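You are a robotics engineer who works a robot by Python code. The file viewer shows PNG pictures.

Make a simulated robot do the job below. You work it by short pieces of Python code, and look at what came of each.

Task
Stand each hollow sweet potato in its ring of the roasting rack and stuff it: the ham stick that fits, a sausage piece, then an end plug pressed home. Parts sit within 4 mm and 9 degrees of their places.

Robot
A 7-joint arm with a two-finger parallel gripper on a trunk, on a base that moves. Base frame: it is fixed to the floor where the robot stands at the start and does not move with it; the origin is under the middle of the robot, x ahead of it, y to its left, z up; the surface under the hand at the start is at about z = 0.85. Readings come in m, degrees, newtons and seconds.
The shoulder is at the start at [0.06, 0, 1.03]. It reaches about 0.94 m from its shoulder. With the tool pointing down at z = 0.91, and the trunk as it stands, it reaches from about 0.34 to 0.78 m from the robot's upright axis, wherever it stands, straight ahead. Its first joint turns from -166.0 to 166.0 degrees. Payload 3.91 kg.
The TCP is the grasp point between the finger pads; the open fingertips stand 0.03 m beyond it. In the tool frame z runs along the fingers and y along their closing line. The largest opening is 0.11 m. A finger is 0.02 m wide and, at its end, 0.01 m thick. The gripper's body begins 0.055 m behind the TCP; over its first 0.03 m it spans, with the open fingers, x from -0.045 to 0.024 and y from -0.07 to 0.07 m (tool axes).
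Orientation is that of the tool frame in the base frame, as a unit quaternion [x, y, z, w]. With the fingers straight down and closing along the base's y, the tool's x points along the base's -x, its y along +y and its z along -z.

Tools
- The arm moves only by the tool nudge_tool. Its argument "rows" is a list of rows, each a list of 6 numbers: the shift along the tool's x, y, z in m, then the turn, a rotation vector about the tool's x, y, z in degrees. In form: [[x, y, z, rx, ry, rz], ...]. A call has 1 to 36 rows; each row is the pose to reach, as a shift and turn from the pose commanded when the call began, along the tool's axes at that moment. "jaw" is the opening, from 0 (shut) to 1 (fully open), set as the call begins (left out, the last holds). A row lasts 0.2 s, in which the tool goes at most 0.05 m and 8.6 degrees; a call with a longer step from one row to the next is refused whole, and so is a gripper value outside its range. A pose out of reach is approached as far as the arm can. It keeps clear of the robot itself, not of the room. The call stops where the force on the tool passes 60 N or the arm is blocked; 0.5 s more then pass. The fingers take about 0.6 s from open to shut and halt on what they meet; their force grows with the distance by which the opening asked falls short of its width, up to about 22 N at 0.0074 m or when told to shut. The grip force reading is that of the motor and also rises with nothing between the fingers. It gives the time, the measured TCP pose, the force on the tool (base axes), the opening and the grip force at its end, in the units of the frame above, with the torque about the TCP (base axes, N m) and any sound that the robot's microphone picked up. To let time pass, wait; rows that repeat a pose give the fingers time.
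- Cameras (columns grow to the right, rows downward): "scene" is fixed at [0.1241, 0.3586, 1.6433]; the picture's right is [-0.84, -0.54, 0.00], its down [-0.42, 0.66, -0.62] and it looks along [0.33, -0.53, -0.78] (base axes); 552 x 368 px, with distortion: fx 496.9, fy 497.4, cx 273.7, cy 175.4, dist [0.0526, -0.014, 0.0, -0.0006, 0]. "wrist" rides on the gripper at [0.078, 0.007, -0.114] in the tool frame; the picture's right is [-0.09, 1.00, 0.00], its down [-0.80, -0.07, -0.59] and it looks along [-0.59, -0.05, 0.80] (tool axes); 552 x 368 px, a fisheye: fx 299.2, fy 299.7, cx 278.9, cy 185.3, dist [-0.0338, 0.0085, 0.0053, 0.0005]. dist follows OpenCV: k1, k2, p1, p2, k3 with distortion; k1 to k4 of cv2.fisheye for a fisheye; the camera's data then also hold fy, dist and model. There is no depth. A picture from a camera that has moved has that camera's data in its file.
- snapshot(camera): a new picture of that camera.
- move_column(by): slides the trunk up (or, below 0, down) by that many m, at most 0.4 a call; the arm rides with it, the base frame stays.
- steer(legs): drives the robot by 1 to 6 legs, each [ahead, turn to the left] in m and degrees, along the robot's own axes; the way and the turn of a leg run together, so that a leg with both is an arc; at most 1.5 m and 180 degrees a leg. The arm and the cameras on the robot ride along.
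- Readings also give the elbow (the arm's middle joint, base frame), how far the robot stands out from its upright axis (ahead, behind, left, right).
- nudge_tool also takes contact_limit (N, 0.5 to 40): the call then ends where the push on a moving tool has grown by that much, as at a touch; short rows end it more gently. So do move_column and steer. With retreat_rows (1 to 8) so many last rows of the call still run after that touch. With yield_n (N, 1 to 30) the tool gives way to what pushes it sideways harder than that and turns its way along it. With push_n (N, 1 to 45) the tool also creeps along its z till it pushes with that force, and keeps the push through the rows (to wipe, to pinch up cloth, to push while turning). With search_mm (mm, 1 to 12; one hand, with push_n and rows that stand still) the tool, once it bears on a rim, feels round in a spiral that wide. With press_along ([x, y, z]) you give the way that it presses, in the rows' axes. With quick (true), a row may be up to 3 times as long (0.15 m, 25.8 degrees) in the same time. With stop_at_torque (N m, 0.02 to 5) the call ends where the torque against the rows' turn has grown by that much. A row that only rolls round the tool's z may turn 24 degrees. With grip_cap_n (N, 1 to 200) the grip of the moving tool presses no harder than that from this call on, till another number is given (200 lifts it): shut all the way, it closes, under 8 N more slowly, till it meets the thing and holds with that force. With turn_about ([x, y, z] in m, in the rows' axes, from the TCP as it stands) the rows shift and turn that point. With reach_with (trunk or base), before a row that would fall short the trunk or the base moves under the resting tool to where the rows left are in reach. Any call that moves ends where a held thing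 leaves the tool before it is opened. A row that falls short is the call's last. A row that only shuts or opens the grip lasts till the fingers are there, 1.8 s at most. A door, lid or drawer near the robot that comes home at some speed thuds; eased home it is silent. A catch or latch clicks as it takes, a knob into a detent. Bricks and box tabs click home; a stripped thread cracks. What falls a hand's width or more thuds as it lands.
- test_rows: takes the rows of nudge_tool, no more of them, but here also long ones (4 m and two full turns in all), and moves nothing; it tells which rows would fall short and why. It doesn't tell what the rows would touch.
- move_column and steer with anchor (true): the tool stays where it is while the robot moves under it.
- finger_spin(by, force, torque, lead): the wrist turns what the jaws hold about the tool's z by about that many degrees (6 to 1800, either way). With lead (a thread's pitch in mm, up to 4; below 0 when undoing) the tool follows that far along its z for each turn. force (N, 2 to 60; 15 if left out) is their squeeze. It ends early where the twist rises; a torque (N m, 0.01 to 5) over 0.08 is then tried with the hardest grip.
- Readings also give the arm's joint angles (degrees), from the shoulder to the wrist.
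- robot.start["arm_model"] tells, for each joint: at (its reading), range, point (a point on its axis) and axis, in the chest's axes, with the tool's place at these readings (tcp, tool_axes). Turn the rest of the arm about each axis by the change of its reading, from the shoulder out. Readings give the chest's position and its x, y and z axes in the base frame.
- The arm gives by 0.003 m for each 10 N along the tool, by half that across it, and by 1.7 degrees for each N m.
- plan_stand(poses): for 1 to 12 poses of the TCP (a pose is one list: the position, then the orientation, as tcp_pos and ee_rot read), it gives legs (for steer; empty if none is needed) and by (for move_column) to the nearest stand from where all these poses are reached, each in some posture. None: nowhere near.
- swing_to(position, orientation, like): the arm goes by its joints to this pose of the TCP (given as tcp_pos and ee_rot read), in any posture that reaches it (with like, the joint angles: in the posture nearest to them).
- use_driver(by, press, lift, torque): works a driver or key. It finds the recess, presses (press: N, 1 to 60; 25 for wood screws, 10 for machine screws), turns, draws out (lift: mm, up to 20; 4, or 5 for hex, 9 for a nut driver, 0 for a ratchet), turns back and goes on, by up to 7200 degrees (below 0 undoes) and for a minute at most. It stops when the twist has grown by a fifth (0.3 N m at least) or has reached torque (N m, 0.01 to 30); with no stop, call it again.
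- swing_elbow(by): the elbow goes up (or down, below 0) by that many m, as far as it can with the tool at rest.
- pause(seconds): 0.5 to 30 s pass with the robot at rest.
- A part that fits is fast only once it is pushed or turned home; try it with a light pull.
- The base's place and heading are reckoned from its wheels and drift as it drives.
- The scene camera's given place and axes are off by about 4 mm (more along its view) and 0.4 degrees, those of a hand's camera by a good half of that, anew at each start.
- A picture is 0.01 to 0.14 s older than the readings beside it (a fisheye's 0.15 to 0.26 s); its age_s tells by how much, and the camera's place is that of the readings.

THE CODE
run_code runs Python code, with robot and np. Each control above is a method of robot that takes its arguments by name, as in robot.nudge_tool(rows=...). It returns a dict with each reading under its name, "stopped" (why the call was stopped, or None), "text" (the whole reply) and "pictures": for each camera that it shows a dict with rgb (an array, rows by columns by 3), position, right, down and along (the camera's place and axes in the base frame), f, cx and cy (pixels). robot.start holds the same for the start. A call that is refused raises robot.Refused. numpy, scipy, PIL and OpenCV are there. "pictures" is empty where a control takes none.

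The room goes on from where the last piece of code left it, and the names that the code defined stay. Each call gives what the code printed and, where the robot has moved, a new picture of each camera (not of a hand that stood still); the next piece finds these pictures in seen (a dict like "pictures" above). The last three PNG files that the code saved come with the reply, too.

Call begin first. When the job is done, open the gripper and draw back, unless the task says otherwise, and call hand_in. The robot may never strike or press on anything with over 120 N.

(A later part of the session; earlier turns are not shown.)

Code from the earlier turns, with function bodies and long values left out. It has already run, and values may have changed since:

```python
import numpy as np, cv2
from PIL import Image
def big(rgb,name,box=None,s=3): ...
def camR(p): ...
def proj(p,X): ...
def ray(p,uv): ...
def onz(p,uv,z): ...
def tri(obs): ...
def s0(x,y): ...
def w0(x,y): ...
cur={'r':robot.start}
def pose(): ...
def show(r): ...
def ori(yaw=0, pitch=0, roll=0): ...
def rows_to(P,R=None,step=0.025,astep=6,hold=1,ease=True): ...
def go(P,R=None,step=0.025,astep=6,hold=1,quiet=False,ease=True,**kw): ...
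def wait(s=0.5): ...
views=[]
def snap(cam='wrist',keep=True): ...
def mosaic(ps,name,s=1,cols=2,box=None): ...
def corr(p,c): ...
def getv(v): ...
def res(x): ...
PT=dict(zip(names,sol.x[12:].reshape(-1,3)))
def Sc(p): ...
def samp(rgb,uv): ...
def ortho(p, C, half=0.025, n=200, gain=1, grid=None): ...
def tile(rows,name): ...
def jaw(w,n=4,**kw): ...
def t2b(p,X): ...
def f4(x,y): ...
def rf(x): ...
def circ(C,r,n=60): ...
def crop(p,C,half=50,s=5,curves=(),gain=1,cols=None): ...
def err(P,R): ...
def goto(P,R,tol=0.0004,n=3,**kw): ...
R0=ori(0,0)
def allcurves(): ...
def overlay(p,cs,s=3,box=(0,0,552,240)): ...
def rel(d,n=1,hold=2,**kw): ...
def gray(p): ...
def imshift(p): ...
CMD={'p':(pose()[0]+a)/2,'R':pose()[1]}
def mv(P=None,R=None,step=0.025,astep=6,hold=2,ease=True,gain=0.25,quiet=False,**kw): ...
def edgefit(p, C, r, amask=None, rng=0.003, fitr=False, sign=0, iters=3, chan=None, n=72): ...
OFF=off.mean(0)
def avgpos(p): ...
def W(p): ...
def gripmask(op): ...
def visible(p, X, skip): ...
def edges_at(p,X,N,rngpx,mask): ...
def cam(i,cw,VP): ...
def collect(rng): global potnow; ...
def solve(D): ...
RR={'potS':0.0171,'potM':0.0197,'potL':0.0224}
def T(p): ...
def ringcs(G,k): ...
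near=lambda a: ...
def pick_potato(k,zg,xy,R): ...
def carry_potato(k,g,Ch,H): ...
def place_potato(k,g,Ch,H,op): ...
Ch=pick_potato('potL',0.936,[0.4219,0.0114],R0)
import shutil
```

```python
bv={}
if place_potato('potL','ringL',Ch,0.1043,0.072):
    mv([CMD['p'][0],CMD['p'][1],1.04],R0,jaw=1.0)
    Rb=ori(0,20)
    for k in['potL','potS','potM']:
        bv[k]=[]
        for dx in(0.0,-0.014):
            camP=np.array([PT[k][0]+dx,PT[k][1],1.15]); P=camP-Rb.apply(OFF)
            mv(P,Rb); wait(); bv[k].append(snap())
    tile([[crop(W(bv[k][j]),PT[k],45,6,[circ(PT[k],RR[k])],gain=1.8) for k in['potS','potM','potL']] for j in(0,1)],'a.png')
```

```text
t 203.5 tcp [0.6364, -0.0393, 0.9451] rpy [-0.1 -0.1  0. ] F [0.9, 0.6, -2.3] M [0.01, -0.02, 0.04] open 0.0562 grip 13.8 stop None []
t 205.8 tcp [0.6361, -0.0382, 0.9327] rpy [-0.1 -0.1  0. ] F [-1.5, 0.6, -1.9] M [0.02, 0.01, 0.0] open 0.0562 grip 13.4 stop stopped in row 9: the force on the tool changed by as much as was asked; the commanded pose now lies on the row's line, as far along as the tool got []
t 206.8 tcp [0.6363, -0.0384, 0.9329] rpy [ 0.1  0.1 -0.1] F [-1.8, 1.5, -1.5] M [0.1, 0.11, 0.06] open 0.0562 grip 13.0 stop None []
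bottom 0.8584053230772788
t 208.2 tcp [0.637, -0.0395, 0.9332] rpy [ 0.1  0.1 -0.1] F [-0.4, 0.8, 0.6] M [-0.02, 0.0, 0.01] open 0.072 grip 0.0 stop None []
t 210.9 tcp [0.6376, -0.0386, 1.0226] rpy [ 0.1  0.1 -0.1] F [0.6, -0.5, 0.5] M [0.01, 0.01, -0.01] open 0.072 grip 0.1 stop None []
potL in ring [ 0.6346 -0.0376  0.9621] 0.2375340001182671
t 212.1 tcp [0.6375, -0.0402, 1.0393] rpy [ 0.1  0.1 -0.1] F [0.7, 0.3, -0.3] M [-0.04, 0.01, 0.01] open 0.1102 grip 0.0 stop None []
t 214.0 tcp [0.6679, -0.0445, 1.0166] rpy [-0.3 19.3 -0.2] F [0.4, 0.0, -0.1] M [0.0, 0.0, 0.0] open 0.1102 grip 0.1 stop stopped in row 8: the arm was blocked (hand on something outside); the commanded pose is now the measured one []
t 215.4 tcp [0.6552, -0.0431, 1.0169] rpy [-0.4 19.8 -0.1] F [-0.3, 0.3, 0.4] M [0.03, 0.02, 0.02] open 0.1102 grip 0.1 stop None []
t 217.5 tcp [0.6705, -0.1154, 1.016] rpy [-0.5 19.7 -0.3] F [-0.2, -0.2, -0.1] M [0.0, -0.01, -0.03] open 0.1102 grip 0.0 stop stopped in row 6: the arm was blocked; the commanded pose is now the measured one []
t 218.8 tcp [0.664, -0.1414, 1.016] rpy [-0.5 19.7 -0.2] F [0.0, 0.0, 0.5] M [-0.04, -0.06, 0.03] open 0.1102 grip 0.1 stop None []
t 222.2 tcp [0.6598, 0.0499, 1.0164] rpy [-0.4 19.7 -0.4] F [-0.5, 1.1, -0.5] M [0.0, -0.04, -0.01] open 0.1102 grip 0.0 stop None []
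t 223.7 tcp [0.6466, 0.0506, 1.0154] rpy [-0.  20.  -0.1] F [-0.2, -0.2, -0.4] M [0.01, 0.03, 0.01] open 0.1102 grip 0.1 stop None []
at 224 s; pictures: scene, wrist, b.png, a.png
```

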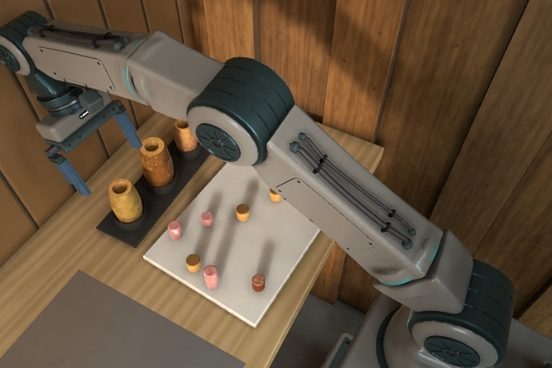

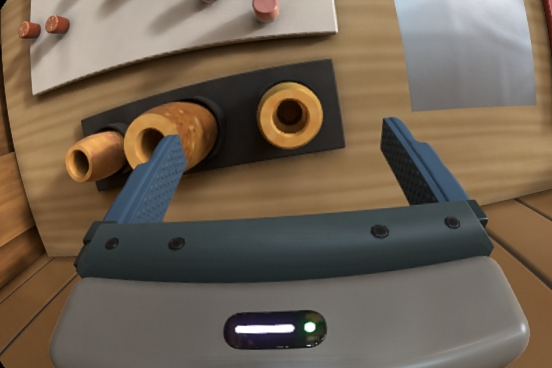

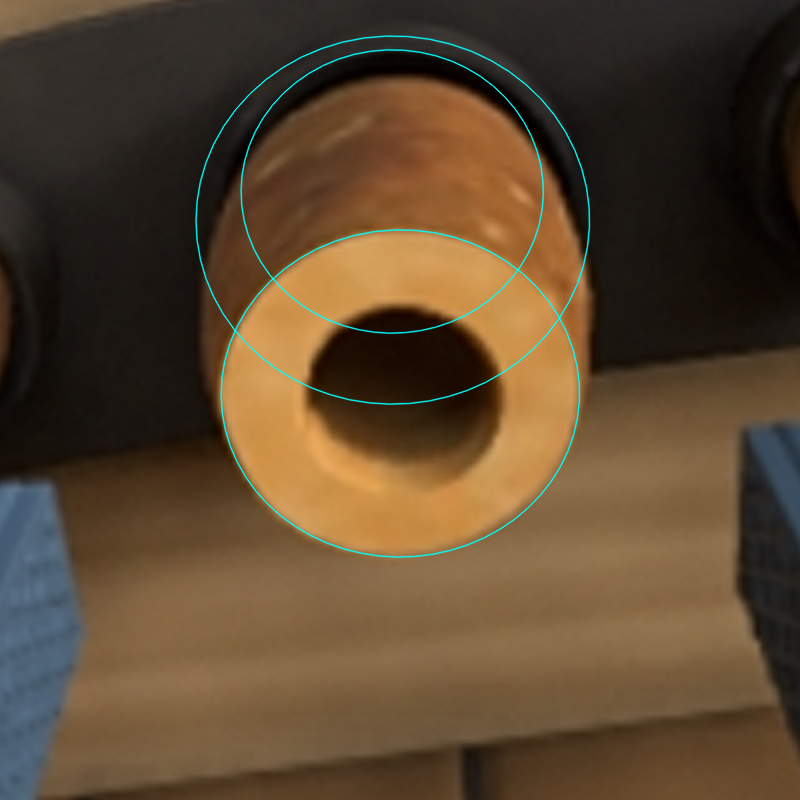

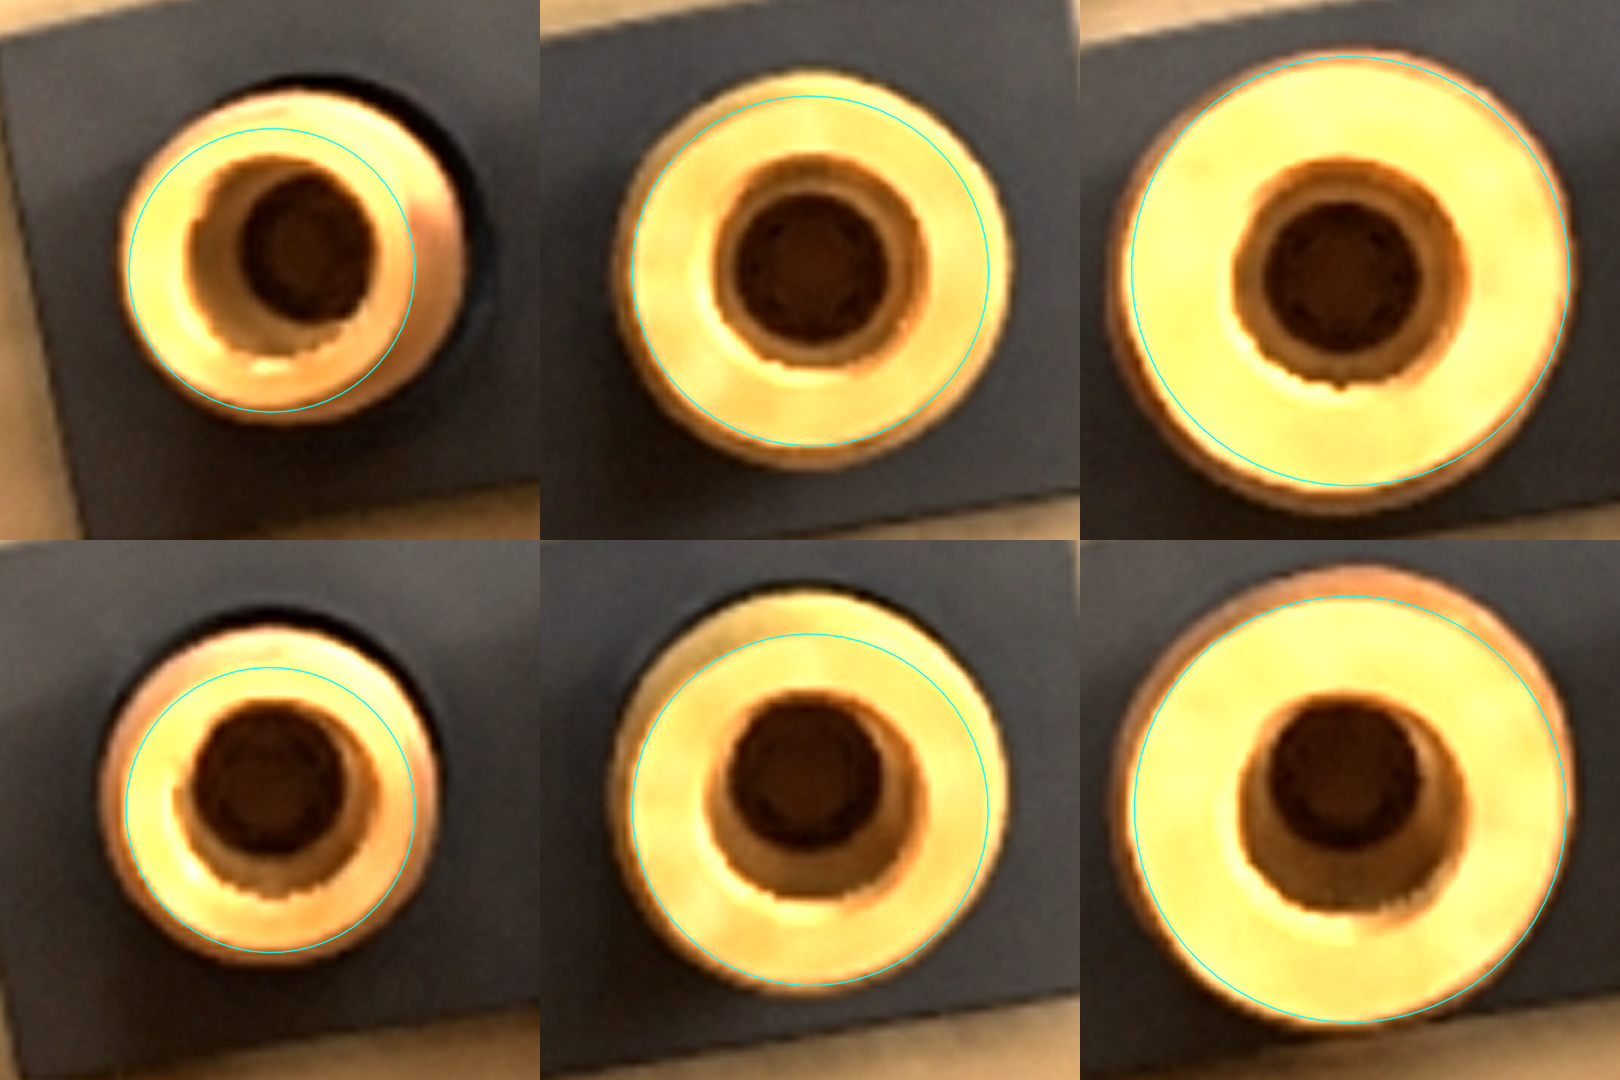

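```python
mv(CMD['p']+[-0.05,0,0.015]); mv([0.56,0.0,1.05],R0); wait(); p=snap(); sc=snap('scene')
for k in['potS','potM','potL']:
    Cs=[edgefit(W(q),PT[k],RR[k],fitr=True) for q in bv[k]]; print(k,[(c[0],round(c[1],4)) for c in Cs])
    for j,q in enumerate(bv[k]):
        Cb,rb,e=edgefit(W(q),[*Cs[j][0][:2],0.866],0.012,fitr=True,chan=[1,1,1]); print('   floor (if at z=.866)',Cb,round(rb,5),e)
        Cb,rb,e=edgefit(W(q),Cs[j][0]-[0,0,0.003],0.012,fitr=True,chan=[1,1,1],rng=0.0015); print('   mouth',Cb,round(rb,5),e)
tile([[overlay(W(p),allcurves())]],'a.png')
tile([[overlay(Sc(sc),allcurves(),4,(80,100,380,340))]],'b.png')
```

```text
t 225.5 tcp [0.597, 0.0512, 1.0313] rpy [-0.  20.  -0.1] F [0.3, -0.7, 0.4] M [0.04, 0.03, -0.02] open 0.1102 grip 0.1 stop None []
t 227.1 tcp [0.5602, -0.0014, 1.0503] rpy [-0.3  0.1 -0.1] F [0.9, 0.4, -0.7] M [0.01, -0.01, 0.01] open 0.1102 grip 0.1 stop None []
potS [(array([ 0.6431, -0.134 ,  0.9335]), np.float64(0.0174)), (array([ 0.6438, -0.1338,  0.9335]), np.float64(0.0171))]
   floor (if at z=.866) [ 0.6435 -0.1352  0.866 ] 0.0114 0.3475286767494481
   mouth [ 0.6428 -0.1329  0.9305] 0.01217 0.3512993462546536
   floor (if at z=.866) [ 0.6439 -0.1333  0.866 ] 0.01213 0.1393251956222653
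   mouth [ 0.6429 -0.1329  0.9305] 0.0122 0.2468320303327196
potM [(array([0.6269, 0.0572, 0.9478]), np.float64(0.021)), (array([0.6277, 0.0563, 0.9478]), np.float64(0.02))]
   floor (if at z=.866) [0.6274 0.0563 0.866 ] 0.01208 0.08879723673625269
   mouth [0.6269 0.0573 0.9448] 0.01227 0.31209228049032944
   floor (if at z=.866) [0.6275 0.056  0.866 ] 0.01217 0.20286695719267125
   mouth [0.626  0.0565 0.9448] 0.01219 0.2076896296038947
potL [(array([ 0.6347, -0.0377,  0.9621]), np.float64(0.0231)), (array([ 0.635 , -0.0381,  0.9621]), np.float64(0.0224))]
   floor (if at z=.866) [ 0.6359 -0.0384  0.866 ] 0.01215 0.13275012684664345
   mouth [ 0.635  -0.0379  0.9591] 0.01228 0.2819432452360934
   floor (if at z=.866) [ 0.6351 -0.0379  0.866 ] 0.01245 0.29796762550356737
   mouth [ 0.6345 -0.0375  0.9591] 0.01214 0.21303979267016013
at 228 s; pictures: scene, wrist, a.png, b.png
```

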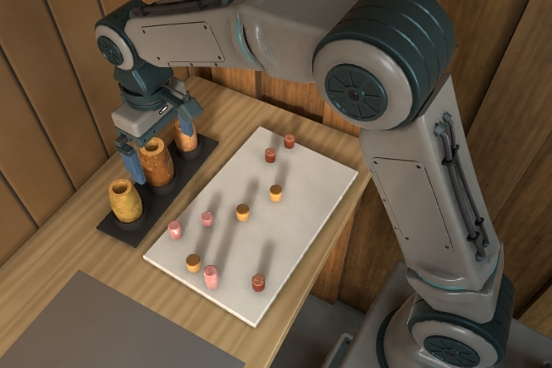

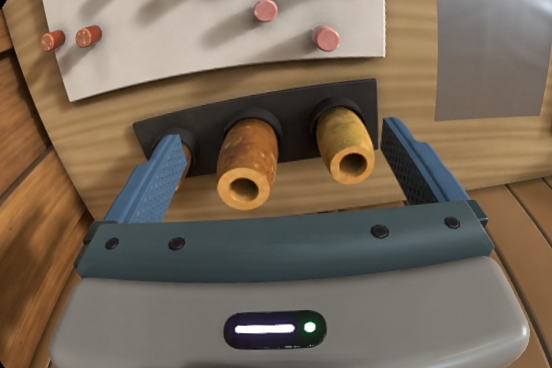

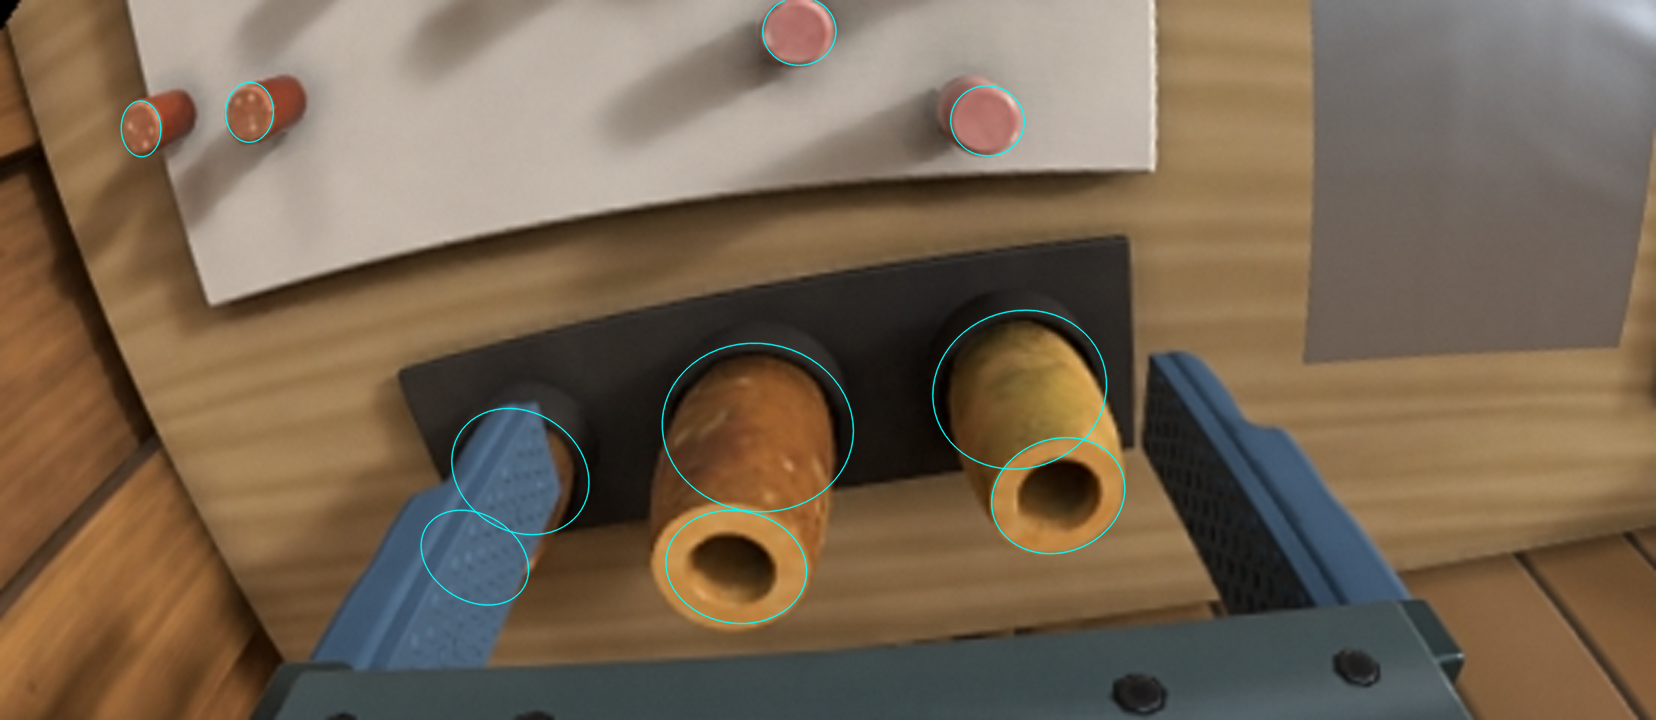

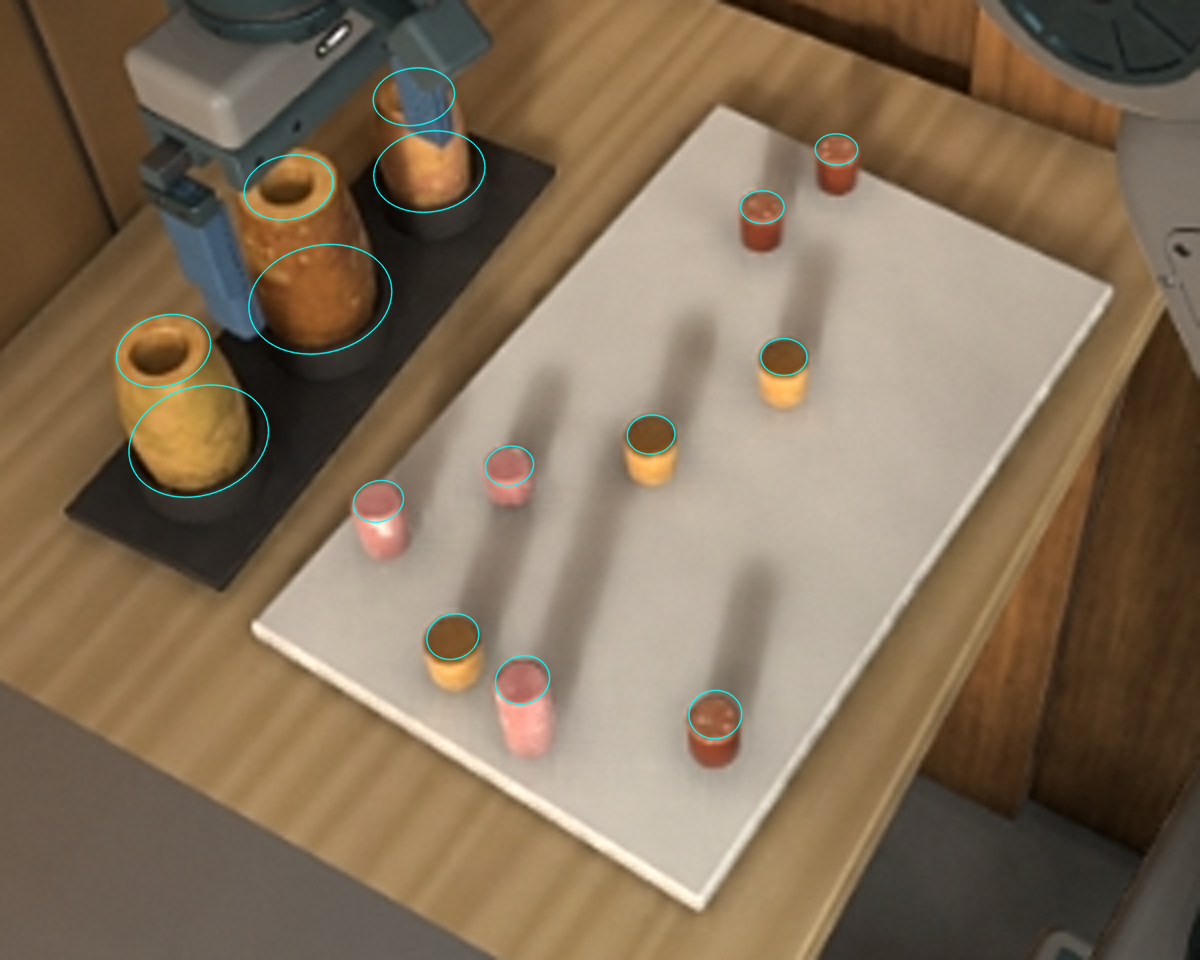

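```python
PT['potS'][:2]=[0.6436,-0.1336]; PT['potM'][:2]=[0.6273,0.0563]; PT['potL'][:2]=[0.6348,-0.0378]
ZB=0.8615
PT['hamL'][2]=0.9095; PT['hamM'][2]=0.895; PT['hamS'][2]=0.8805
PR={'ham':0.0108,'sau':0.0108,'plu':0.0115}
far=lambda a:abs(a)>95
def cylfit(p,C,r,L,rb=None,mask=None):
    # upright cylinder with its top at C: far arc of the top, near arc of the foot
    rb=rb or r
    Ct,_,e1=edgefit(p,C,r,amask=mask or far,rng=0.0025)
    Cb,_,e2=edgefit(p,[Ct[0],Ct[1],C[2]-L],rb,amask=lambda a:abs(a)<70,rng=0.002)
    return Ct,Cb,round(e1,2),round(e2,2)
def cylcs(Ct,Cb,r,rb=None): return [circ(Ct,r),circ(Cb,rb or r)]
def approach_part(k,depth,op=0.046,R=None):
    R=R or R0; C=PT[k]; r=PR[k[:3]]; L=C[2]-ZB
    z=max(CMD['p'][2],1.03)
    if z>CMD['p'][2]+0.002: mv([CMD['p'][0],CMD['p'][1],z],quiet=True)
    mv([C[0],C[1],z],R,jaw=op/0.11,quiet=True)
    mv([C[0],C[1],C[2]+0.048],R); wait(); p=snap()
    f=cylfit(W(p),C,r,L); print('hover',f)
    a=crop(W(p),C-[0,0,L/2],50,7,cylcs(f[0],f[1],r))
    if np.linalg.norm(f[0]-C)>0.0025 or f[2]>0.4: tile([[a]],'a.png'); print('moved?'); return
    res=mv([C[0],C[1],C[2]+0.030-depth],R,step=0.006,ease=False,contact_limit=4); wait(); p=snap()
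    zt=C[2]-0.5*(CMD['p'][2]+p['tcp'][2])
    f=cylfit(T(p),np.array([0,0,zt]),r,L); print('down',f)
    tile([[a,crop(T(p),[0,0,zt-L/2],50,7,cylcs(f[0],f[1],r))]],'a.png')
    return f
f=approach_part('hamL',0.015)
```

```text
t 232.5 tcp [0.4154, 0.0865, 0.9561] rpy [ 0.2 -0.   0.1] F [0.2, 0.2, -0.5] M [0.01, 0.01, 0.01] open 0.0459 grip 0.0 stop None []
hover (array([0.4133, 0.0862, 0.9095]), array([0.4146, 0.0863, 0.8615]), 0.41, 0.14)
moved?
at 233 s; pictures: scene, wrist, a.png
```

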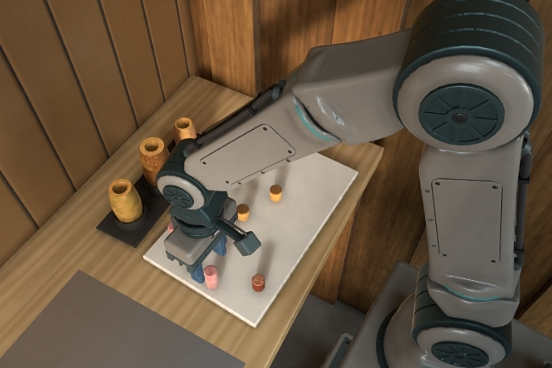

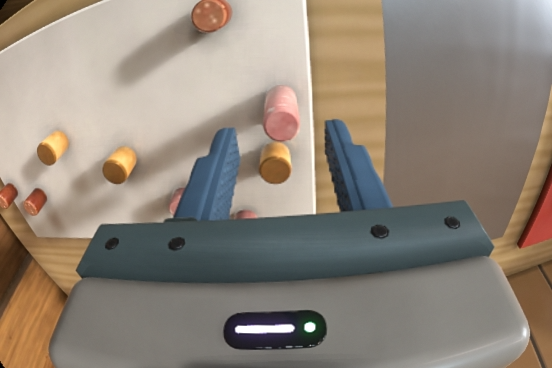

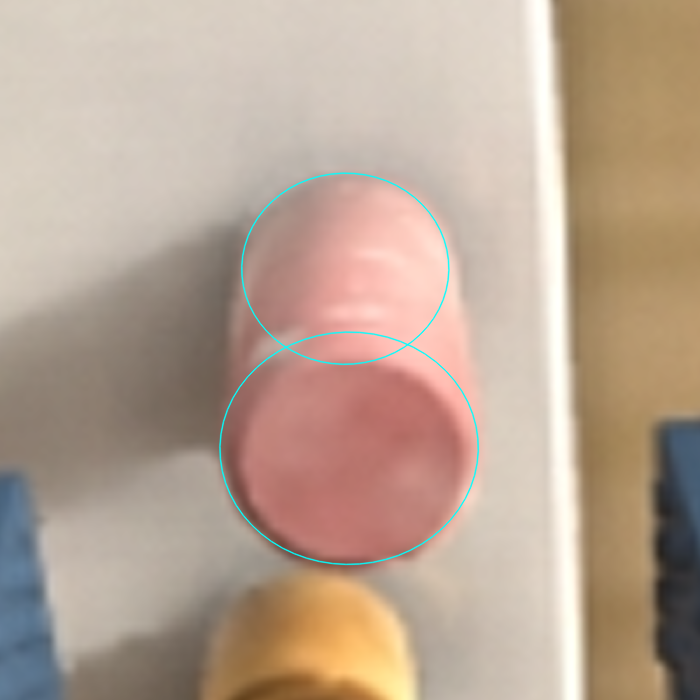

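```python
PR={'ham':0.0102,'sau':0.0102,'plu':0.0114}
def descend_part(k,depth,R=None,dxy=(0,0)):
    R=R or R0; C=PT[k]; r=PR[k[:3]]; L=C[2]-ZB
    res=mv([C[0]+dxy[0],C[1]+dxy[1],C[2]+0.030-depth],R,step=0.006,ease=False,contact_limit=4); wait(); p=snap()
    zt=C[2]-0.5*(CMD['p'][2]+p['tcp'][2])
    f=cylfit(T(p),np.array([0,0,zt]),r,L); print('down',f)
    return f,crop(T(p),[0,0,zt-L/2],50,7,cylcs(f[0],f[1],r))
f,a=descend_part('hamL',0.015); tile([[a]],'a.png')
```

```text
t 234.9 tcp [0.4144, 0.0864, 0.924] rpy [ 0.2 -0.   0.1] F [-0.3, 0.2, 0.2] M [0.0, 0.03, -0.01] open 0.0459 grip 0.0 stop None []
down (array([-0.0007,  0.0004, -0.0146]), array([-0.0007, -0.0002, -0.0626]), 0.23, 0.25)
at 235 s; pictures: scene, wrist, a.png
```

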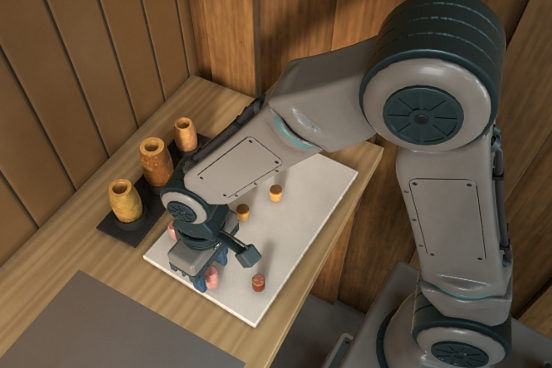

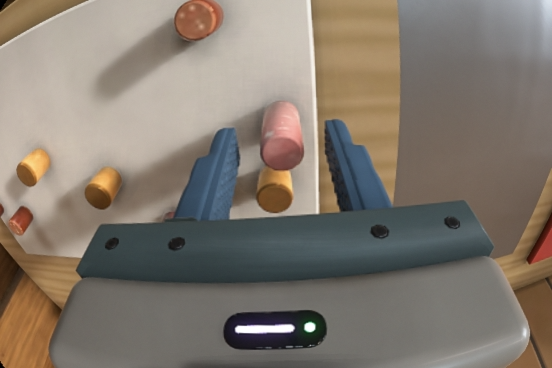

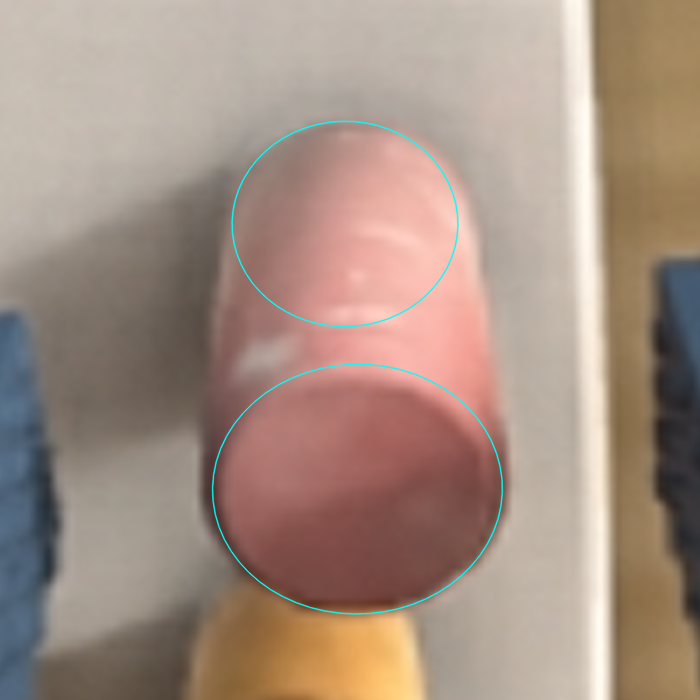

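```python
HP={}
def grip_part(k,f,cap=12):
    r=PR[k[:3]]; L=PT[k][2]-ZB
    jaw(0.0,n=8,grip_cap_n=cap)
    mv(CMD['p']+[0,0,0.02],step=0.005,quiet=True); wait(); p=snap()
    g=cylfit(T(p),f[0],r,L); print('lifted',g)
    HP.update(k=k,top=g[0],bot=g[1],L=L,r=r,xy=0.5*(g[0][:2]+g[1][:2]),zb=g[1][2])
    return crop(T(p),[0,0,g[0][2]-L/2],50,7,cylcs(g[0],g[1],r))
def rimfit(p,k,zrel,guess=(0,0)):
    # potato rim in the tool frame: camera-facing arc
    return edgefit(T(p),[guess[0],guess[1],zrel],RR[k],amask=lambda a:abs(a)<62,rng=0.003)
def look_bore(k,half=70,s=5):
    wait(); p=snap(); zrel=PT[k][2]-0.5*(CMD['p'][2]+p['tcp'][2])
    Cr,_,e=rimfit(p,k,zrel,HP['xy']); g=cylfit(T(p),HP['top'],HP['r'],HP['L'])
    d=Cr[:2]-HP['xy']
    print('rim',Cr,round(e,2),'part',g[0][:2],g[1][:2],'offset mm',(d*1e3).round(2),'gap mm',round((HP['zb']-zrel)*1e3,1))
    return d,crop(T(p),Cr,half,s,[circ(Cr,RR[k]),circ(Cr,0.0132),circ(HP['top'],HP['r']),circ(HP['bot'],HP['r'])],cols=[(0,255,255),(0,255,255),(0,255,0),(0,255,0)])
def carry_part(k):
    C=PT[k]; xy=C[:2]-HP['xy']; zs=0.9621+0.03-HP['zb']
    mv([CMD['p'][0],CMD['p'][1],zs],quiet=True)
    mv([xy[0],xy[1],zs],R0,quiet=True)
    mv([xy[0],xy[1],C[2]+0.018-HP['zb']],R0,step=0.012)
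    d1,a=look_bore(k)
    mv([xy[0],xy[1],C[2]+0.004-HP['zb']],R0,step=0.005,ease=False,contact_limit=3)
    d2,b=look_bore(k)
    return d1,d2,a,b
a=grip_part('hamL',f)
if 0.018<cur['r']['opening']<0.025:
    d1,d2,b,c=carry_part('potL'); tile([[a,b,c]],'a.png')
```

```text
t 238.2 tcp [0.4147, 0.0869, 0.9239] rpy [-0.2  0.   0.1] F [0.2, -0.2, 1.3] M [-0.02, -0.03, 0.0] open 0.0205 grip 10.1 stop None []
lifted (array([-0.0009, -0.0002, -0.0146]), array([-0.0002,  0.0006, -0.0626]), 0.12, 0.25)
t 246.5 tcp [0.6357, -0.0376, 1.0416] rpy [-0.2  0.   0.1] F [0.3, 0.0, -0.3] M [0.0, 0.01, 0.04] open 0.0205 grip 10.4 stop None []
rim [-0.0005 -0.0011 -0.0799] 0.07 part [-0.0009 -0.0002] [-0.001  -0.0002] offset mm [-0.01 -1.33] gap mm 17.3
t 248.2 tcp [0.6351, -0.0371, 1.0287] rpy [-0.2  0.   0.1] F [0.0, 0.6, 0.2] M [0.02, 0.0, 0.01] open 0.0205 grip 10.2 stop None []
rim [-0.0002 -0.001  -0.0667] 0.1 part [-0.0009 -0.0002] [-0.001  -0.0002] offset mm [ 0.36 -1.2 ] gap mm 4.0
at 249 s; pictures: scene, wrist
```

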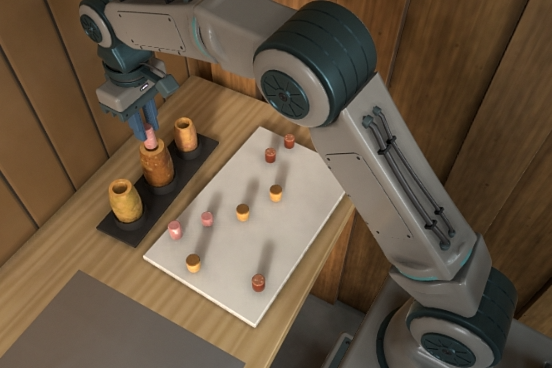

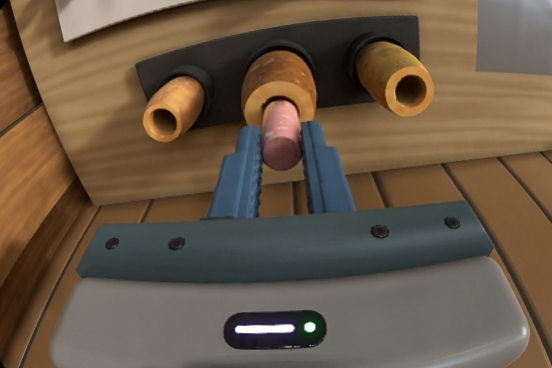

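```python
HP['xy']=np.array([-0.00095,-0.0002]); HP['bot'][:2]=HP['xy']
mv(CMD['p']+[0.0006,-0.0008,0],hold=3)
d,e_=look_bore('potL'); tile([[a,c,e_]],'h1.png')
```

```text
t 249.6 tcp [0.6357, -0.0367, 1.0284] rpy [-0.2  0.   0.1] F [0.6, -0.5, 0.3] M [0.01, 0.01, -0.01] open 0.0205 grip 10.1 stop None []
rim [-0.0008 -0.0002 -0.0665] 0.08 part [-0.0009 -0.0002] [-0.001  -0.0002] offset mm [ 0.15 -0.02] gap mm 3.8
at 250 s; pictures: scene, wrist
```

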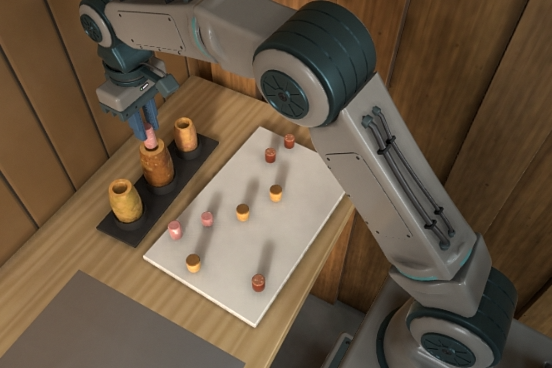

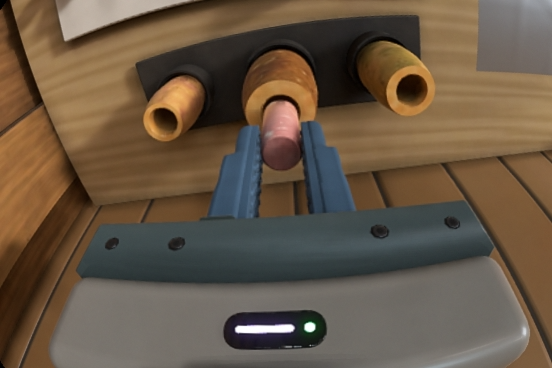

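```python
def tile(rows,name):
    m=max(len(r) for r in rows)
    im=Image.fromarray(np.vstack([np.hstack(r+[np.zeros_like(r[0])]*(m-len(r))) for r in rows]))
    im.thumbnail((1800,1500)); im.save(name)
tile([[a,c,e_]],'h1.png')
```

```text
at 250 s; pictures: h1.png
```

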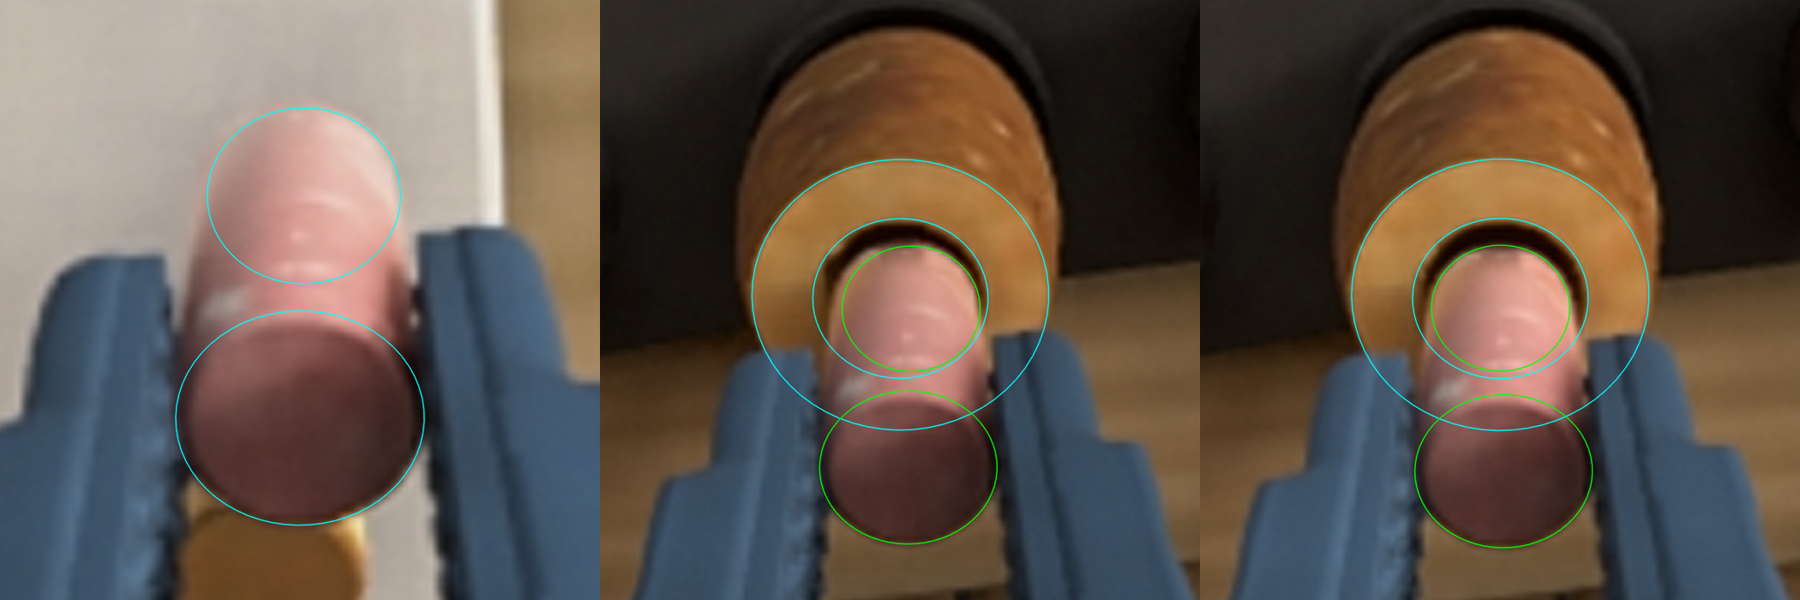

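```python
def insert(k,clear=0.0015,lim=3.5):
    z=PT[k][2]+0.030+clear
    r=mv([CMD['p'][0],CMD['p'][1],z],step=0.003,ease=False,contact_limit=lim,gain=0)
    show(wait(0.6)); 
    print('foot below rim mm',(PT[k][2]-(cur['r']['tcp_pos'][2]+HP['zb']))*1e3)
    return r['stopped'] is None
ok=insert('potL'); d,a=look_bore('potL'); tile([[a]],'a.png')
```

```text
t 253.1 tcp [0.6369, -0.0374, 0.9945] rpy [-0.2  0.   0.1] F [0.6, 0.2, -0.8] M [0.0, -0.04, 0.0] open 0.0205 grip 9.8 stop None []
t 253.7 tcp [0.6369, -0.0375, 0.9946] rpy [-0.2  0.   0.1] F [0.7, -0.4, -0.4] M [0.03, 0.03, -0.01] open 0.0205 grip 10.4 stop None []
foot below rim mm 30.13749999999993
rim [-0.0018  0.0005 -0.032 ] 0.08 part [-0.0008 -0.0002] [-0.0034 -0.0023] offset mm [-0.85  0.7 ] gap mm -30.6
at 254 s; pictures: scene, wrist, a.png
```

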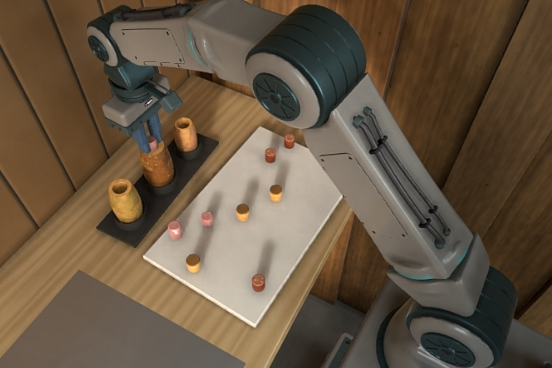

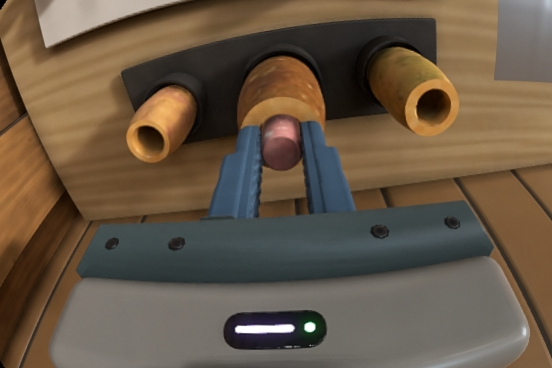

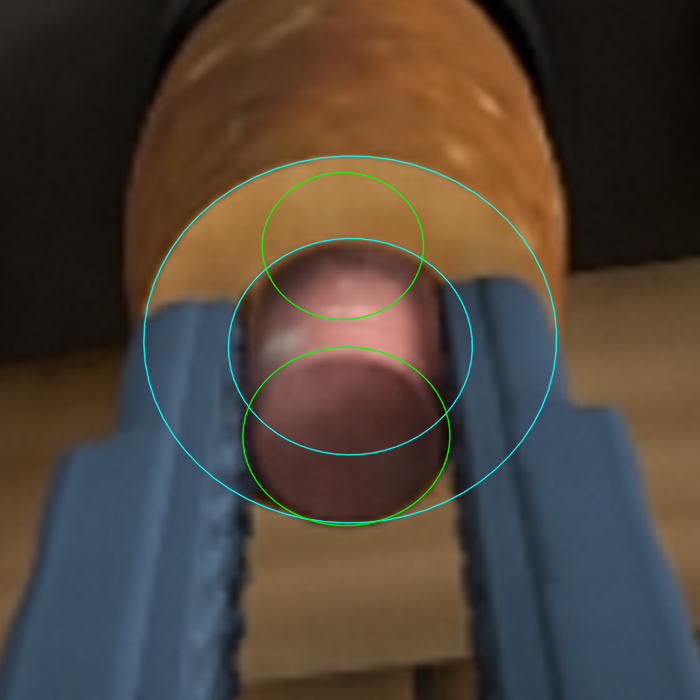

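```python
def peek(k,ztop=None,dx=0.035):
    C=PT[k]
    mv([CMD['p'][0],CMD['p'][1],max(CMD['p'][2],C[2]+0.05)],step=0.01,quiet=True)
    mv([min(C[0]+dx,0.675),C[1]-0.006,C[2]+0.12],R0,quiet=True); wait(); p=snap()
    Cf,_,e=edgefit(W(p),C,RR[k]); print(k,'rim',Cf,round(e,2))
    cs=[circ(Cf,RR[k])]
    if ztop: cs.append(circ([Cf[0],Cf[1],ztop],0.0097))
    return p,np.hstack([crop(W(p),Cf,36,8,[],gain=1.0),crop(W(p),Cf,36,8,cs,gain=2.5)])
r=jaw(0.032,n=6); print(r['text'].split('\n')[-3:])
p,a=peek('potL',0.866+0.048); tile([[a]],'a.png')
```

```text
t 255.8 tcp [0.637, -0.0374, 0.9945] rpy [-0.2  0.   0.1] F [-0.5, 0.1, -1.4] M [0.01, -0.02, -0.02] open 0.0323 grip 0.1 stop None []
['chest position: [-0.0, -0.0005, 1.0285]', 'chest axes: [[1.0, 0.0, -0.0001], [0.0, 1.0, -0.0001], [0.0001, 0.0001, 1.0]]', 'stops so far: 2']
potL rim [ 0.6353 -0.0378  0.9621] 0.15
at 259 s; pictures: scene, wrist, a.png
```

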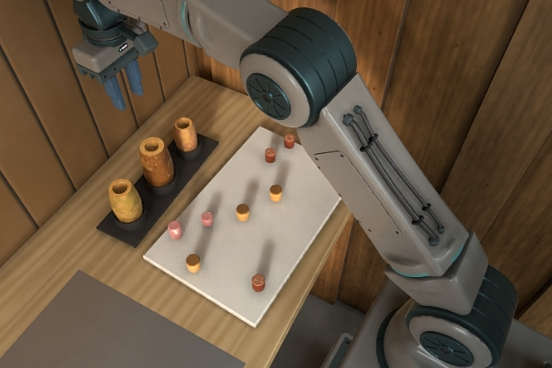

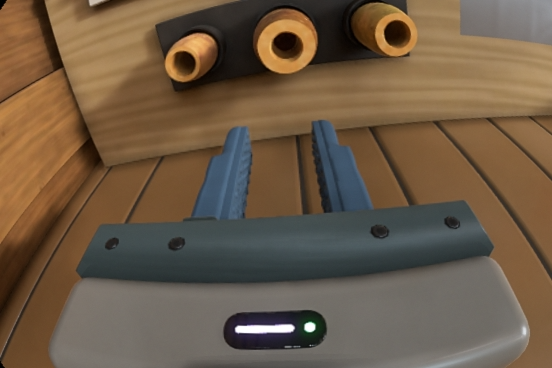

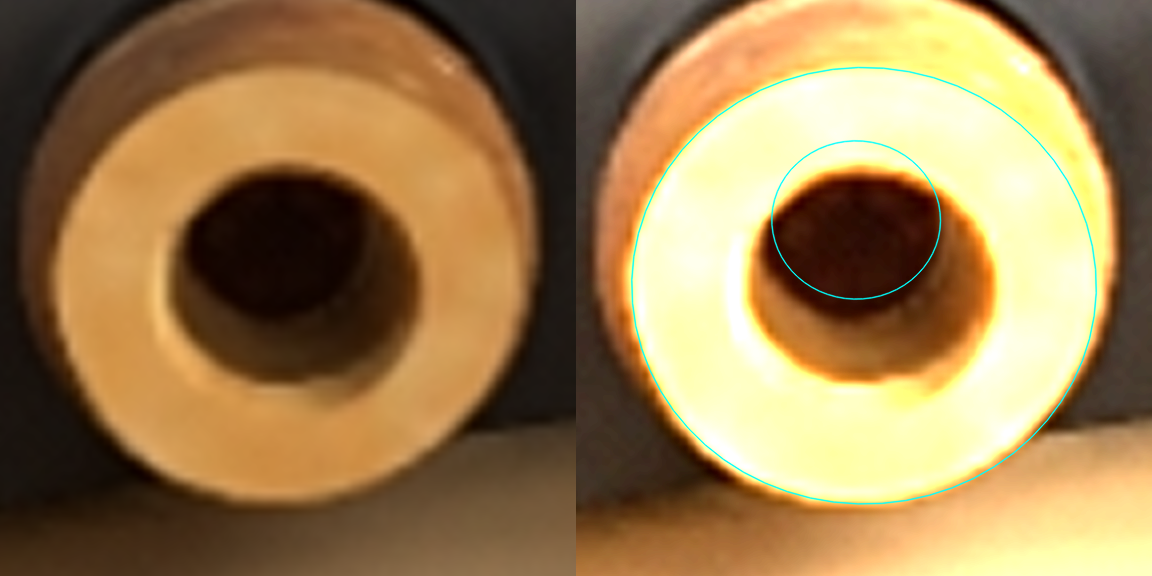

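```python
def fetch(k,depth,R=None,cap=12,op=0.046):
    R=R or R0; C=PT[k]; r=PR[k[:3]]; L=C[2]-ZB
    z=max(CMD['p'][2],1.03)
    if z>CMD['p'][2]+0.002: mv([CMD['p'][0],CMD['p'][1],z],quiet=True)
    for res in (lambda:mv([C[0],C[1],1.03],R,jaw=op/0.11,quiet=True),lambda:mv([C[0],C[1],C[2]+0.048],R)):
        if res()['stopped']: return None
    wait(); p=snap()
    f=cylfit(W(p),C,r,L); print('hover',f)
    a=crop(W(p),C-[0,0,L/2],50,7,cylcs(f[0],f[1],r))
    if np.linalg.norm(f[0]-C)>0.0025 or min(f[2:])>0.35: tile([[a]],'a.png'); print('moved?'); return None
    f,b=descend_part(k,depth,R)
    xy=0.5*(f[0][:2]+f[1][:2])
    if cur['r']['stopped'] or np.linalg.norm(xy)>0.0025 or min(f[2:])>0.35: tile([[a,b]],'a.png'); print('not centred'); return None
    c=grip_part(k,f,cap)
    if not 0.018<cur['r']['opening']<0.026: tile([[a,b,c]],'a.png'); print('bad grip'); return None
    return [b,c]
def refit_part():
    p=views[-1]; g=cylfit(T(p),HP['top'],HP['r'],HP['L']); return g
def align(k,tol=0.0005,n=4):
    for i in range(n):
        d,im=look_bore(k)
        if np.linalg.norm(d)<tol or np.linalg.norm(d)>0.004: break
        mv(CMD['p']+[d[0]*0.9,d[1]*0.9,0],hold=3,quiet=True)
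    return d,im
print(robot.test_rows(rows=[list(map(float,np.r_[CMD['R'].inv().apply(np.array(P)-CMD['p']),0,0,0])) for P in ([0.3455,0.0482,1.03],[0.3455,0.0482,0.906])])['text'])
ims=fetch('sausC',0.012)
if ims:
    d1,d2,b,c=carry_part('potL'); d,e_=align('potL'); tile([ims+[e_]],'a.png')
```

```text
every row is in reach
t 265.0 tcp [0.3452, 0.0497, 0.9363] rpy [ 0.2  0.1 -0.2] F [-0.2, -0.3, 0.8] M [-0.02, -0.01, -0.02] open 0.0462 grip 0.1 stop None []
hover (array([0.3455, 0.0484, 0.8877]), array([0.3454, 0.0481, 0.8615]), 0.09, 0.2)
t 267.3 tcp [0.3434, 0.0475, 0.9066] rpy [ 0.2  0.  -0.2] F [-1.0, 0.1, 0.7] M [0.01, -0.04, 0.02] open 0.0462 grip 0.1 stop None []
down (array([ 0.0003,  0.0003, -0.0186]), array([ 0.0005, -0.0001, -0.0448]), 0.1, 0.1)
t 270.6 tcp [0.3434, 0.0479, 0.9064] rpy [ 0.1  0.  -0.2] F [0.0, -0.5, 0.0] M [-0.02, -0.01, -0.01] open 0.0203 grip 10.7 stop None []
lifted (array([ 0.0003, -0.0001, -0.0186]), array([ 0.0009, -0.0008, -0.0448]), 0.1, 0.13)
t 279.5 tcp [0.6358, -0.0358, 1.0262] rpy [ 0.1 -0.1  0.3] F [-1.1, 0.5, -0.7] M [0.02, 0.0, 0.02] open 0.0203 grip 10.3 stop None []
rim [ 0.     -0.0022 -0.0636] 0.07 part [ 0.0004 -0.0002] [ 0.0002 -0.0002] offset mm [-0.57 -1.73] gap mm 18.8
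t 281.2 tcp [0.6341, -0.0353, 1.0112] rpy [ 0.1 -0.   0.3] F [-0.6, 0.1, -0.2] M [0.01, 0.03, -0.03] open 0.0203 grip 9.7 stop None []
rim [ 0.0007 -0.0016 -0.0491] 0.09 part [ 0.0004 -0.0002] [ 0.0002 -0.0002] offset mm [ 0.09 -1.21] gap mm 4.3
rim [ 0.0006 -0.0016 -0.0491] 0.09 part [ 0.0004 -0.0002] [ 0.0002 -0.0002] offset mm [ 0.05 -1.16] gap mm 4.3
rim [ 0.0007  0.     -0.0493] 0.1 part [ 0.0004 -0.0002] [ 0.0002 -0.0002] offset mm [0.12 0.46] gap mm 4.5
at 284 s; pictures: scene, wrist, a.png
```

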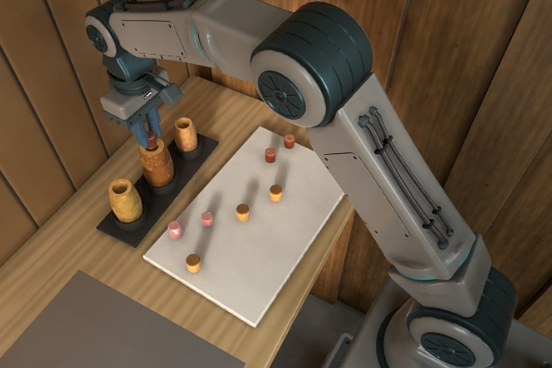

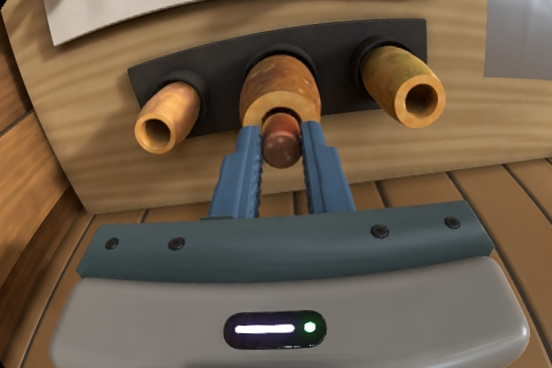

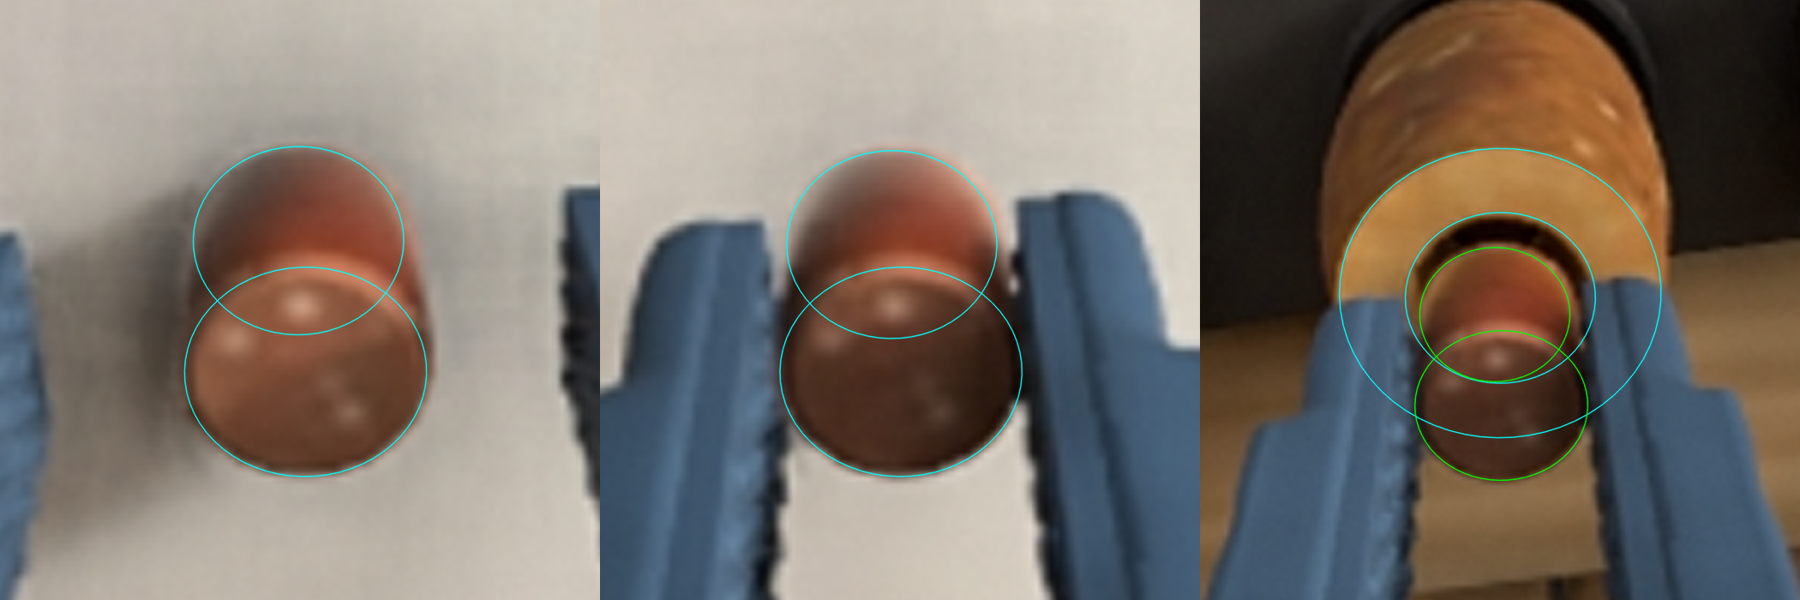

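```python
ok=insert('potL'); d,a=look_bore('potL',half=57.6)
if ok:
    jaw(0.032,n=6); p,b=peek('potL',0.866+0.048+0.026); tile([[a,b]],'a.png')
else: tile([[a]],'a.png')
```

```text
t 285.4 tcp [0.6351, -0.0387, 0.9931] rpy [ 0.1 -0.   0.3] F [-0.1, 0.0, 0.2] M [0.0, 0.03, 0.03] open 0.0203 grip 9.6 stop None []
t 286.0 tcp [0.6351, -0.0387, 0.9931] rpy [ 0.1 -0.   0.3] F [0.3, -0.7, -0.5] M [0.0, 0.02, 0.0] open 0.0203 grip 9.6 stop None []
foot below rim mm 13.812500000000005
rim [-0.0001 -0.0005 -0.0313] 0.08 part [ 0.0003 -0.0003] [ 0.0027 -0.0009] offset mm [-0.68 -0.1 ] gap mm -13.5
t 288.1 tcp [0.6352, -0.0387, 0.9931] rpy [ 0.1 -0.1 -0. ] F [-0.2, -0.6, 0.2] M [0.02, 0.0, 0.02] open 0.0323 grip 0.1 stop None []
potL rim [ 0.6356 -0.0375  0.9621] 0.17
at 291 s; pictures: scene, wrist, a.png
```

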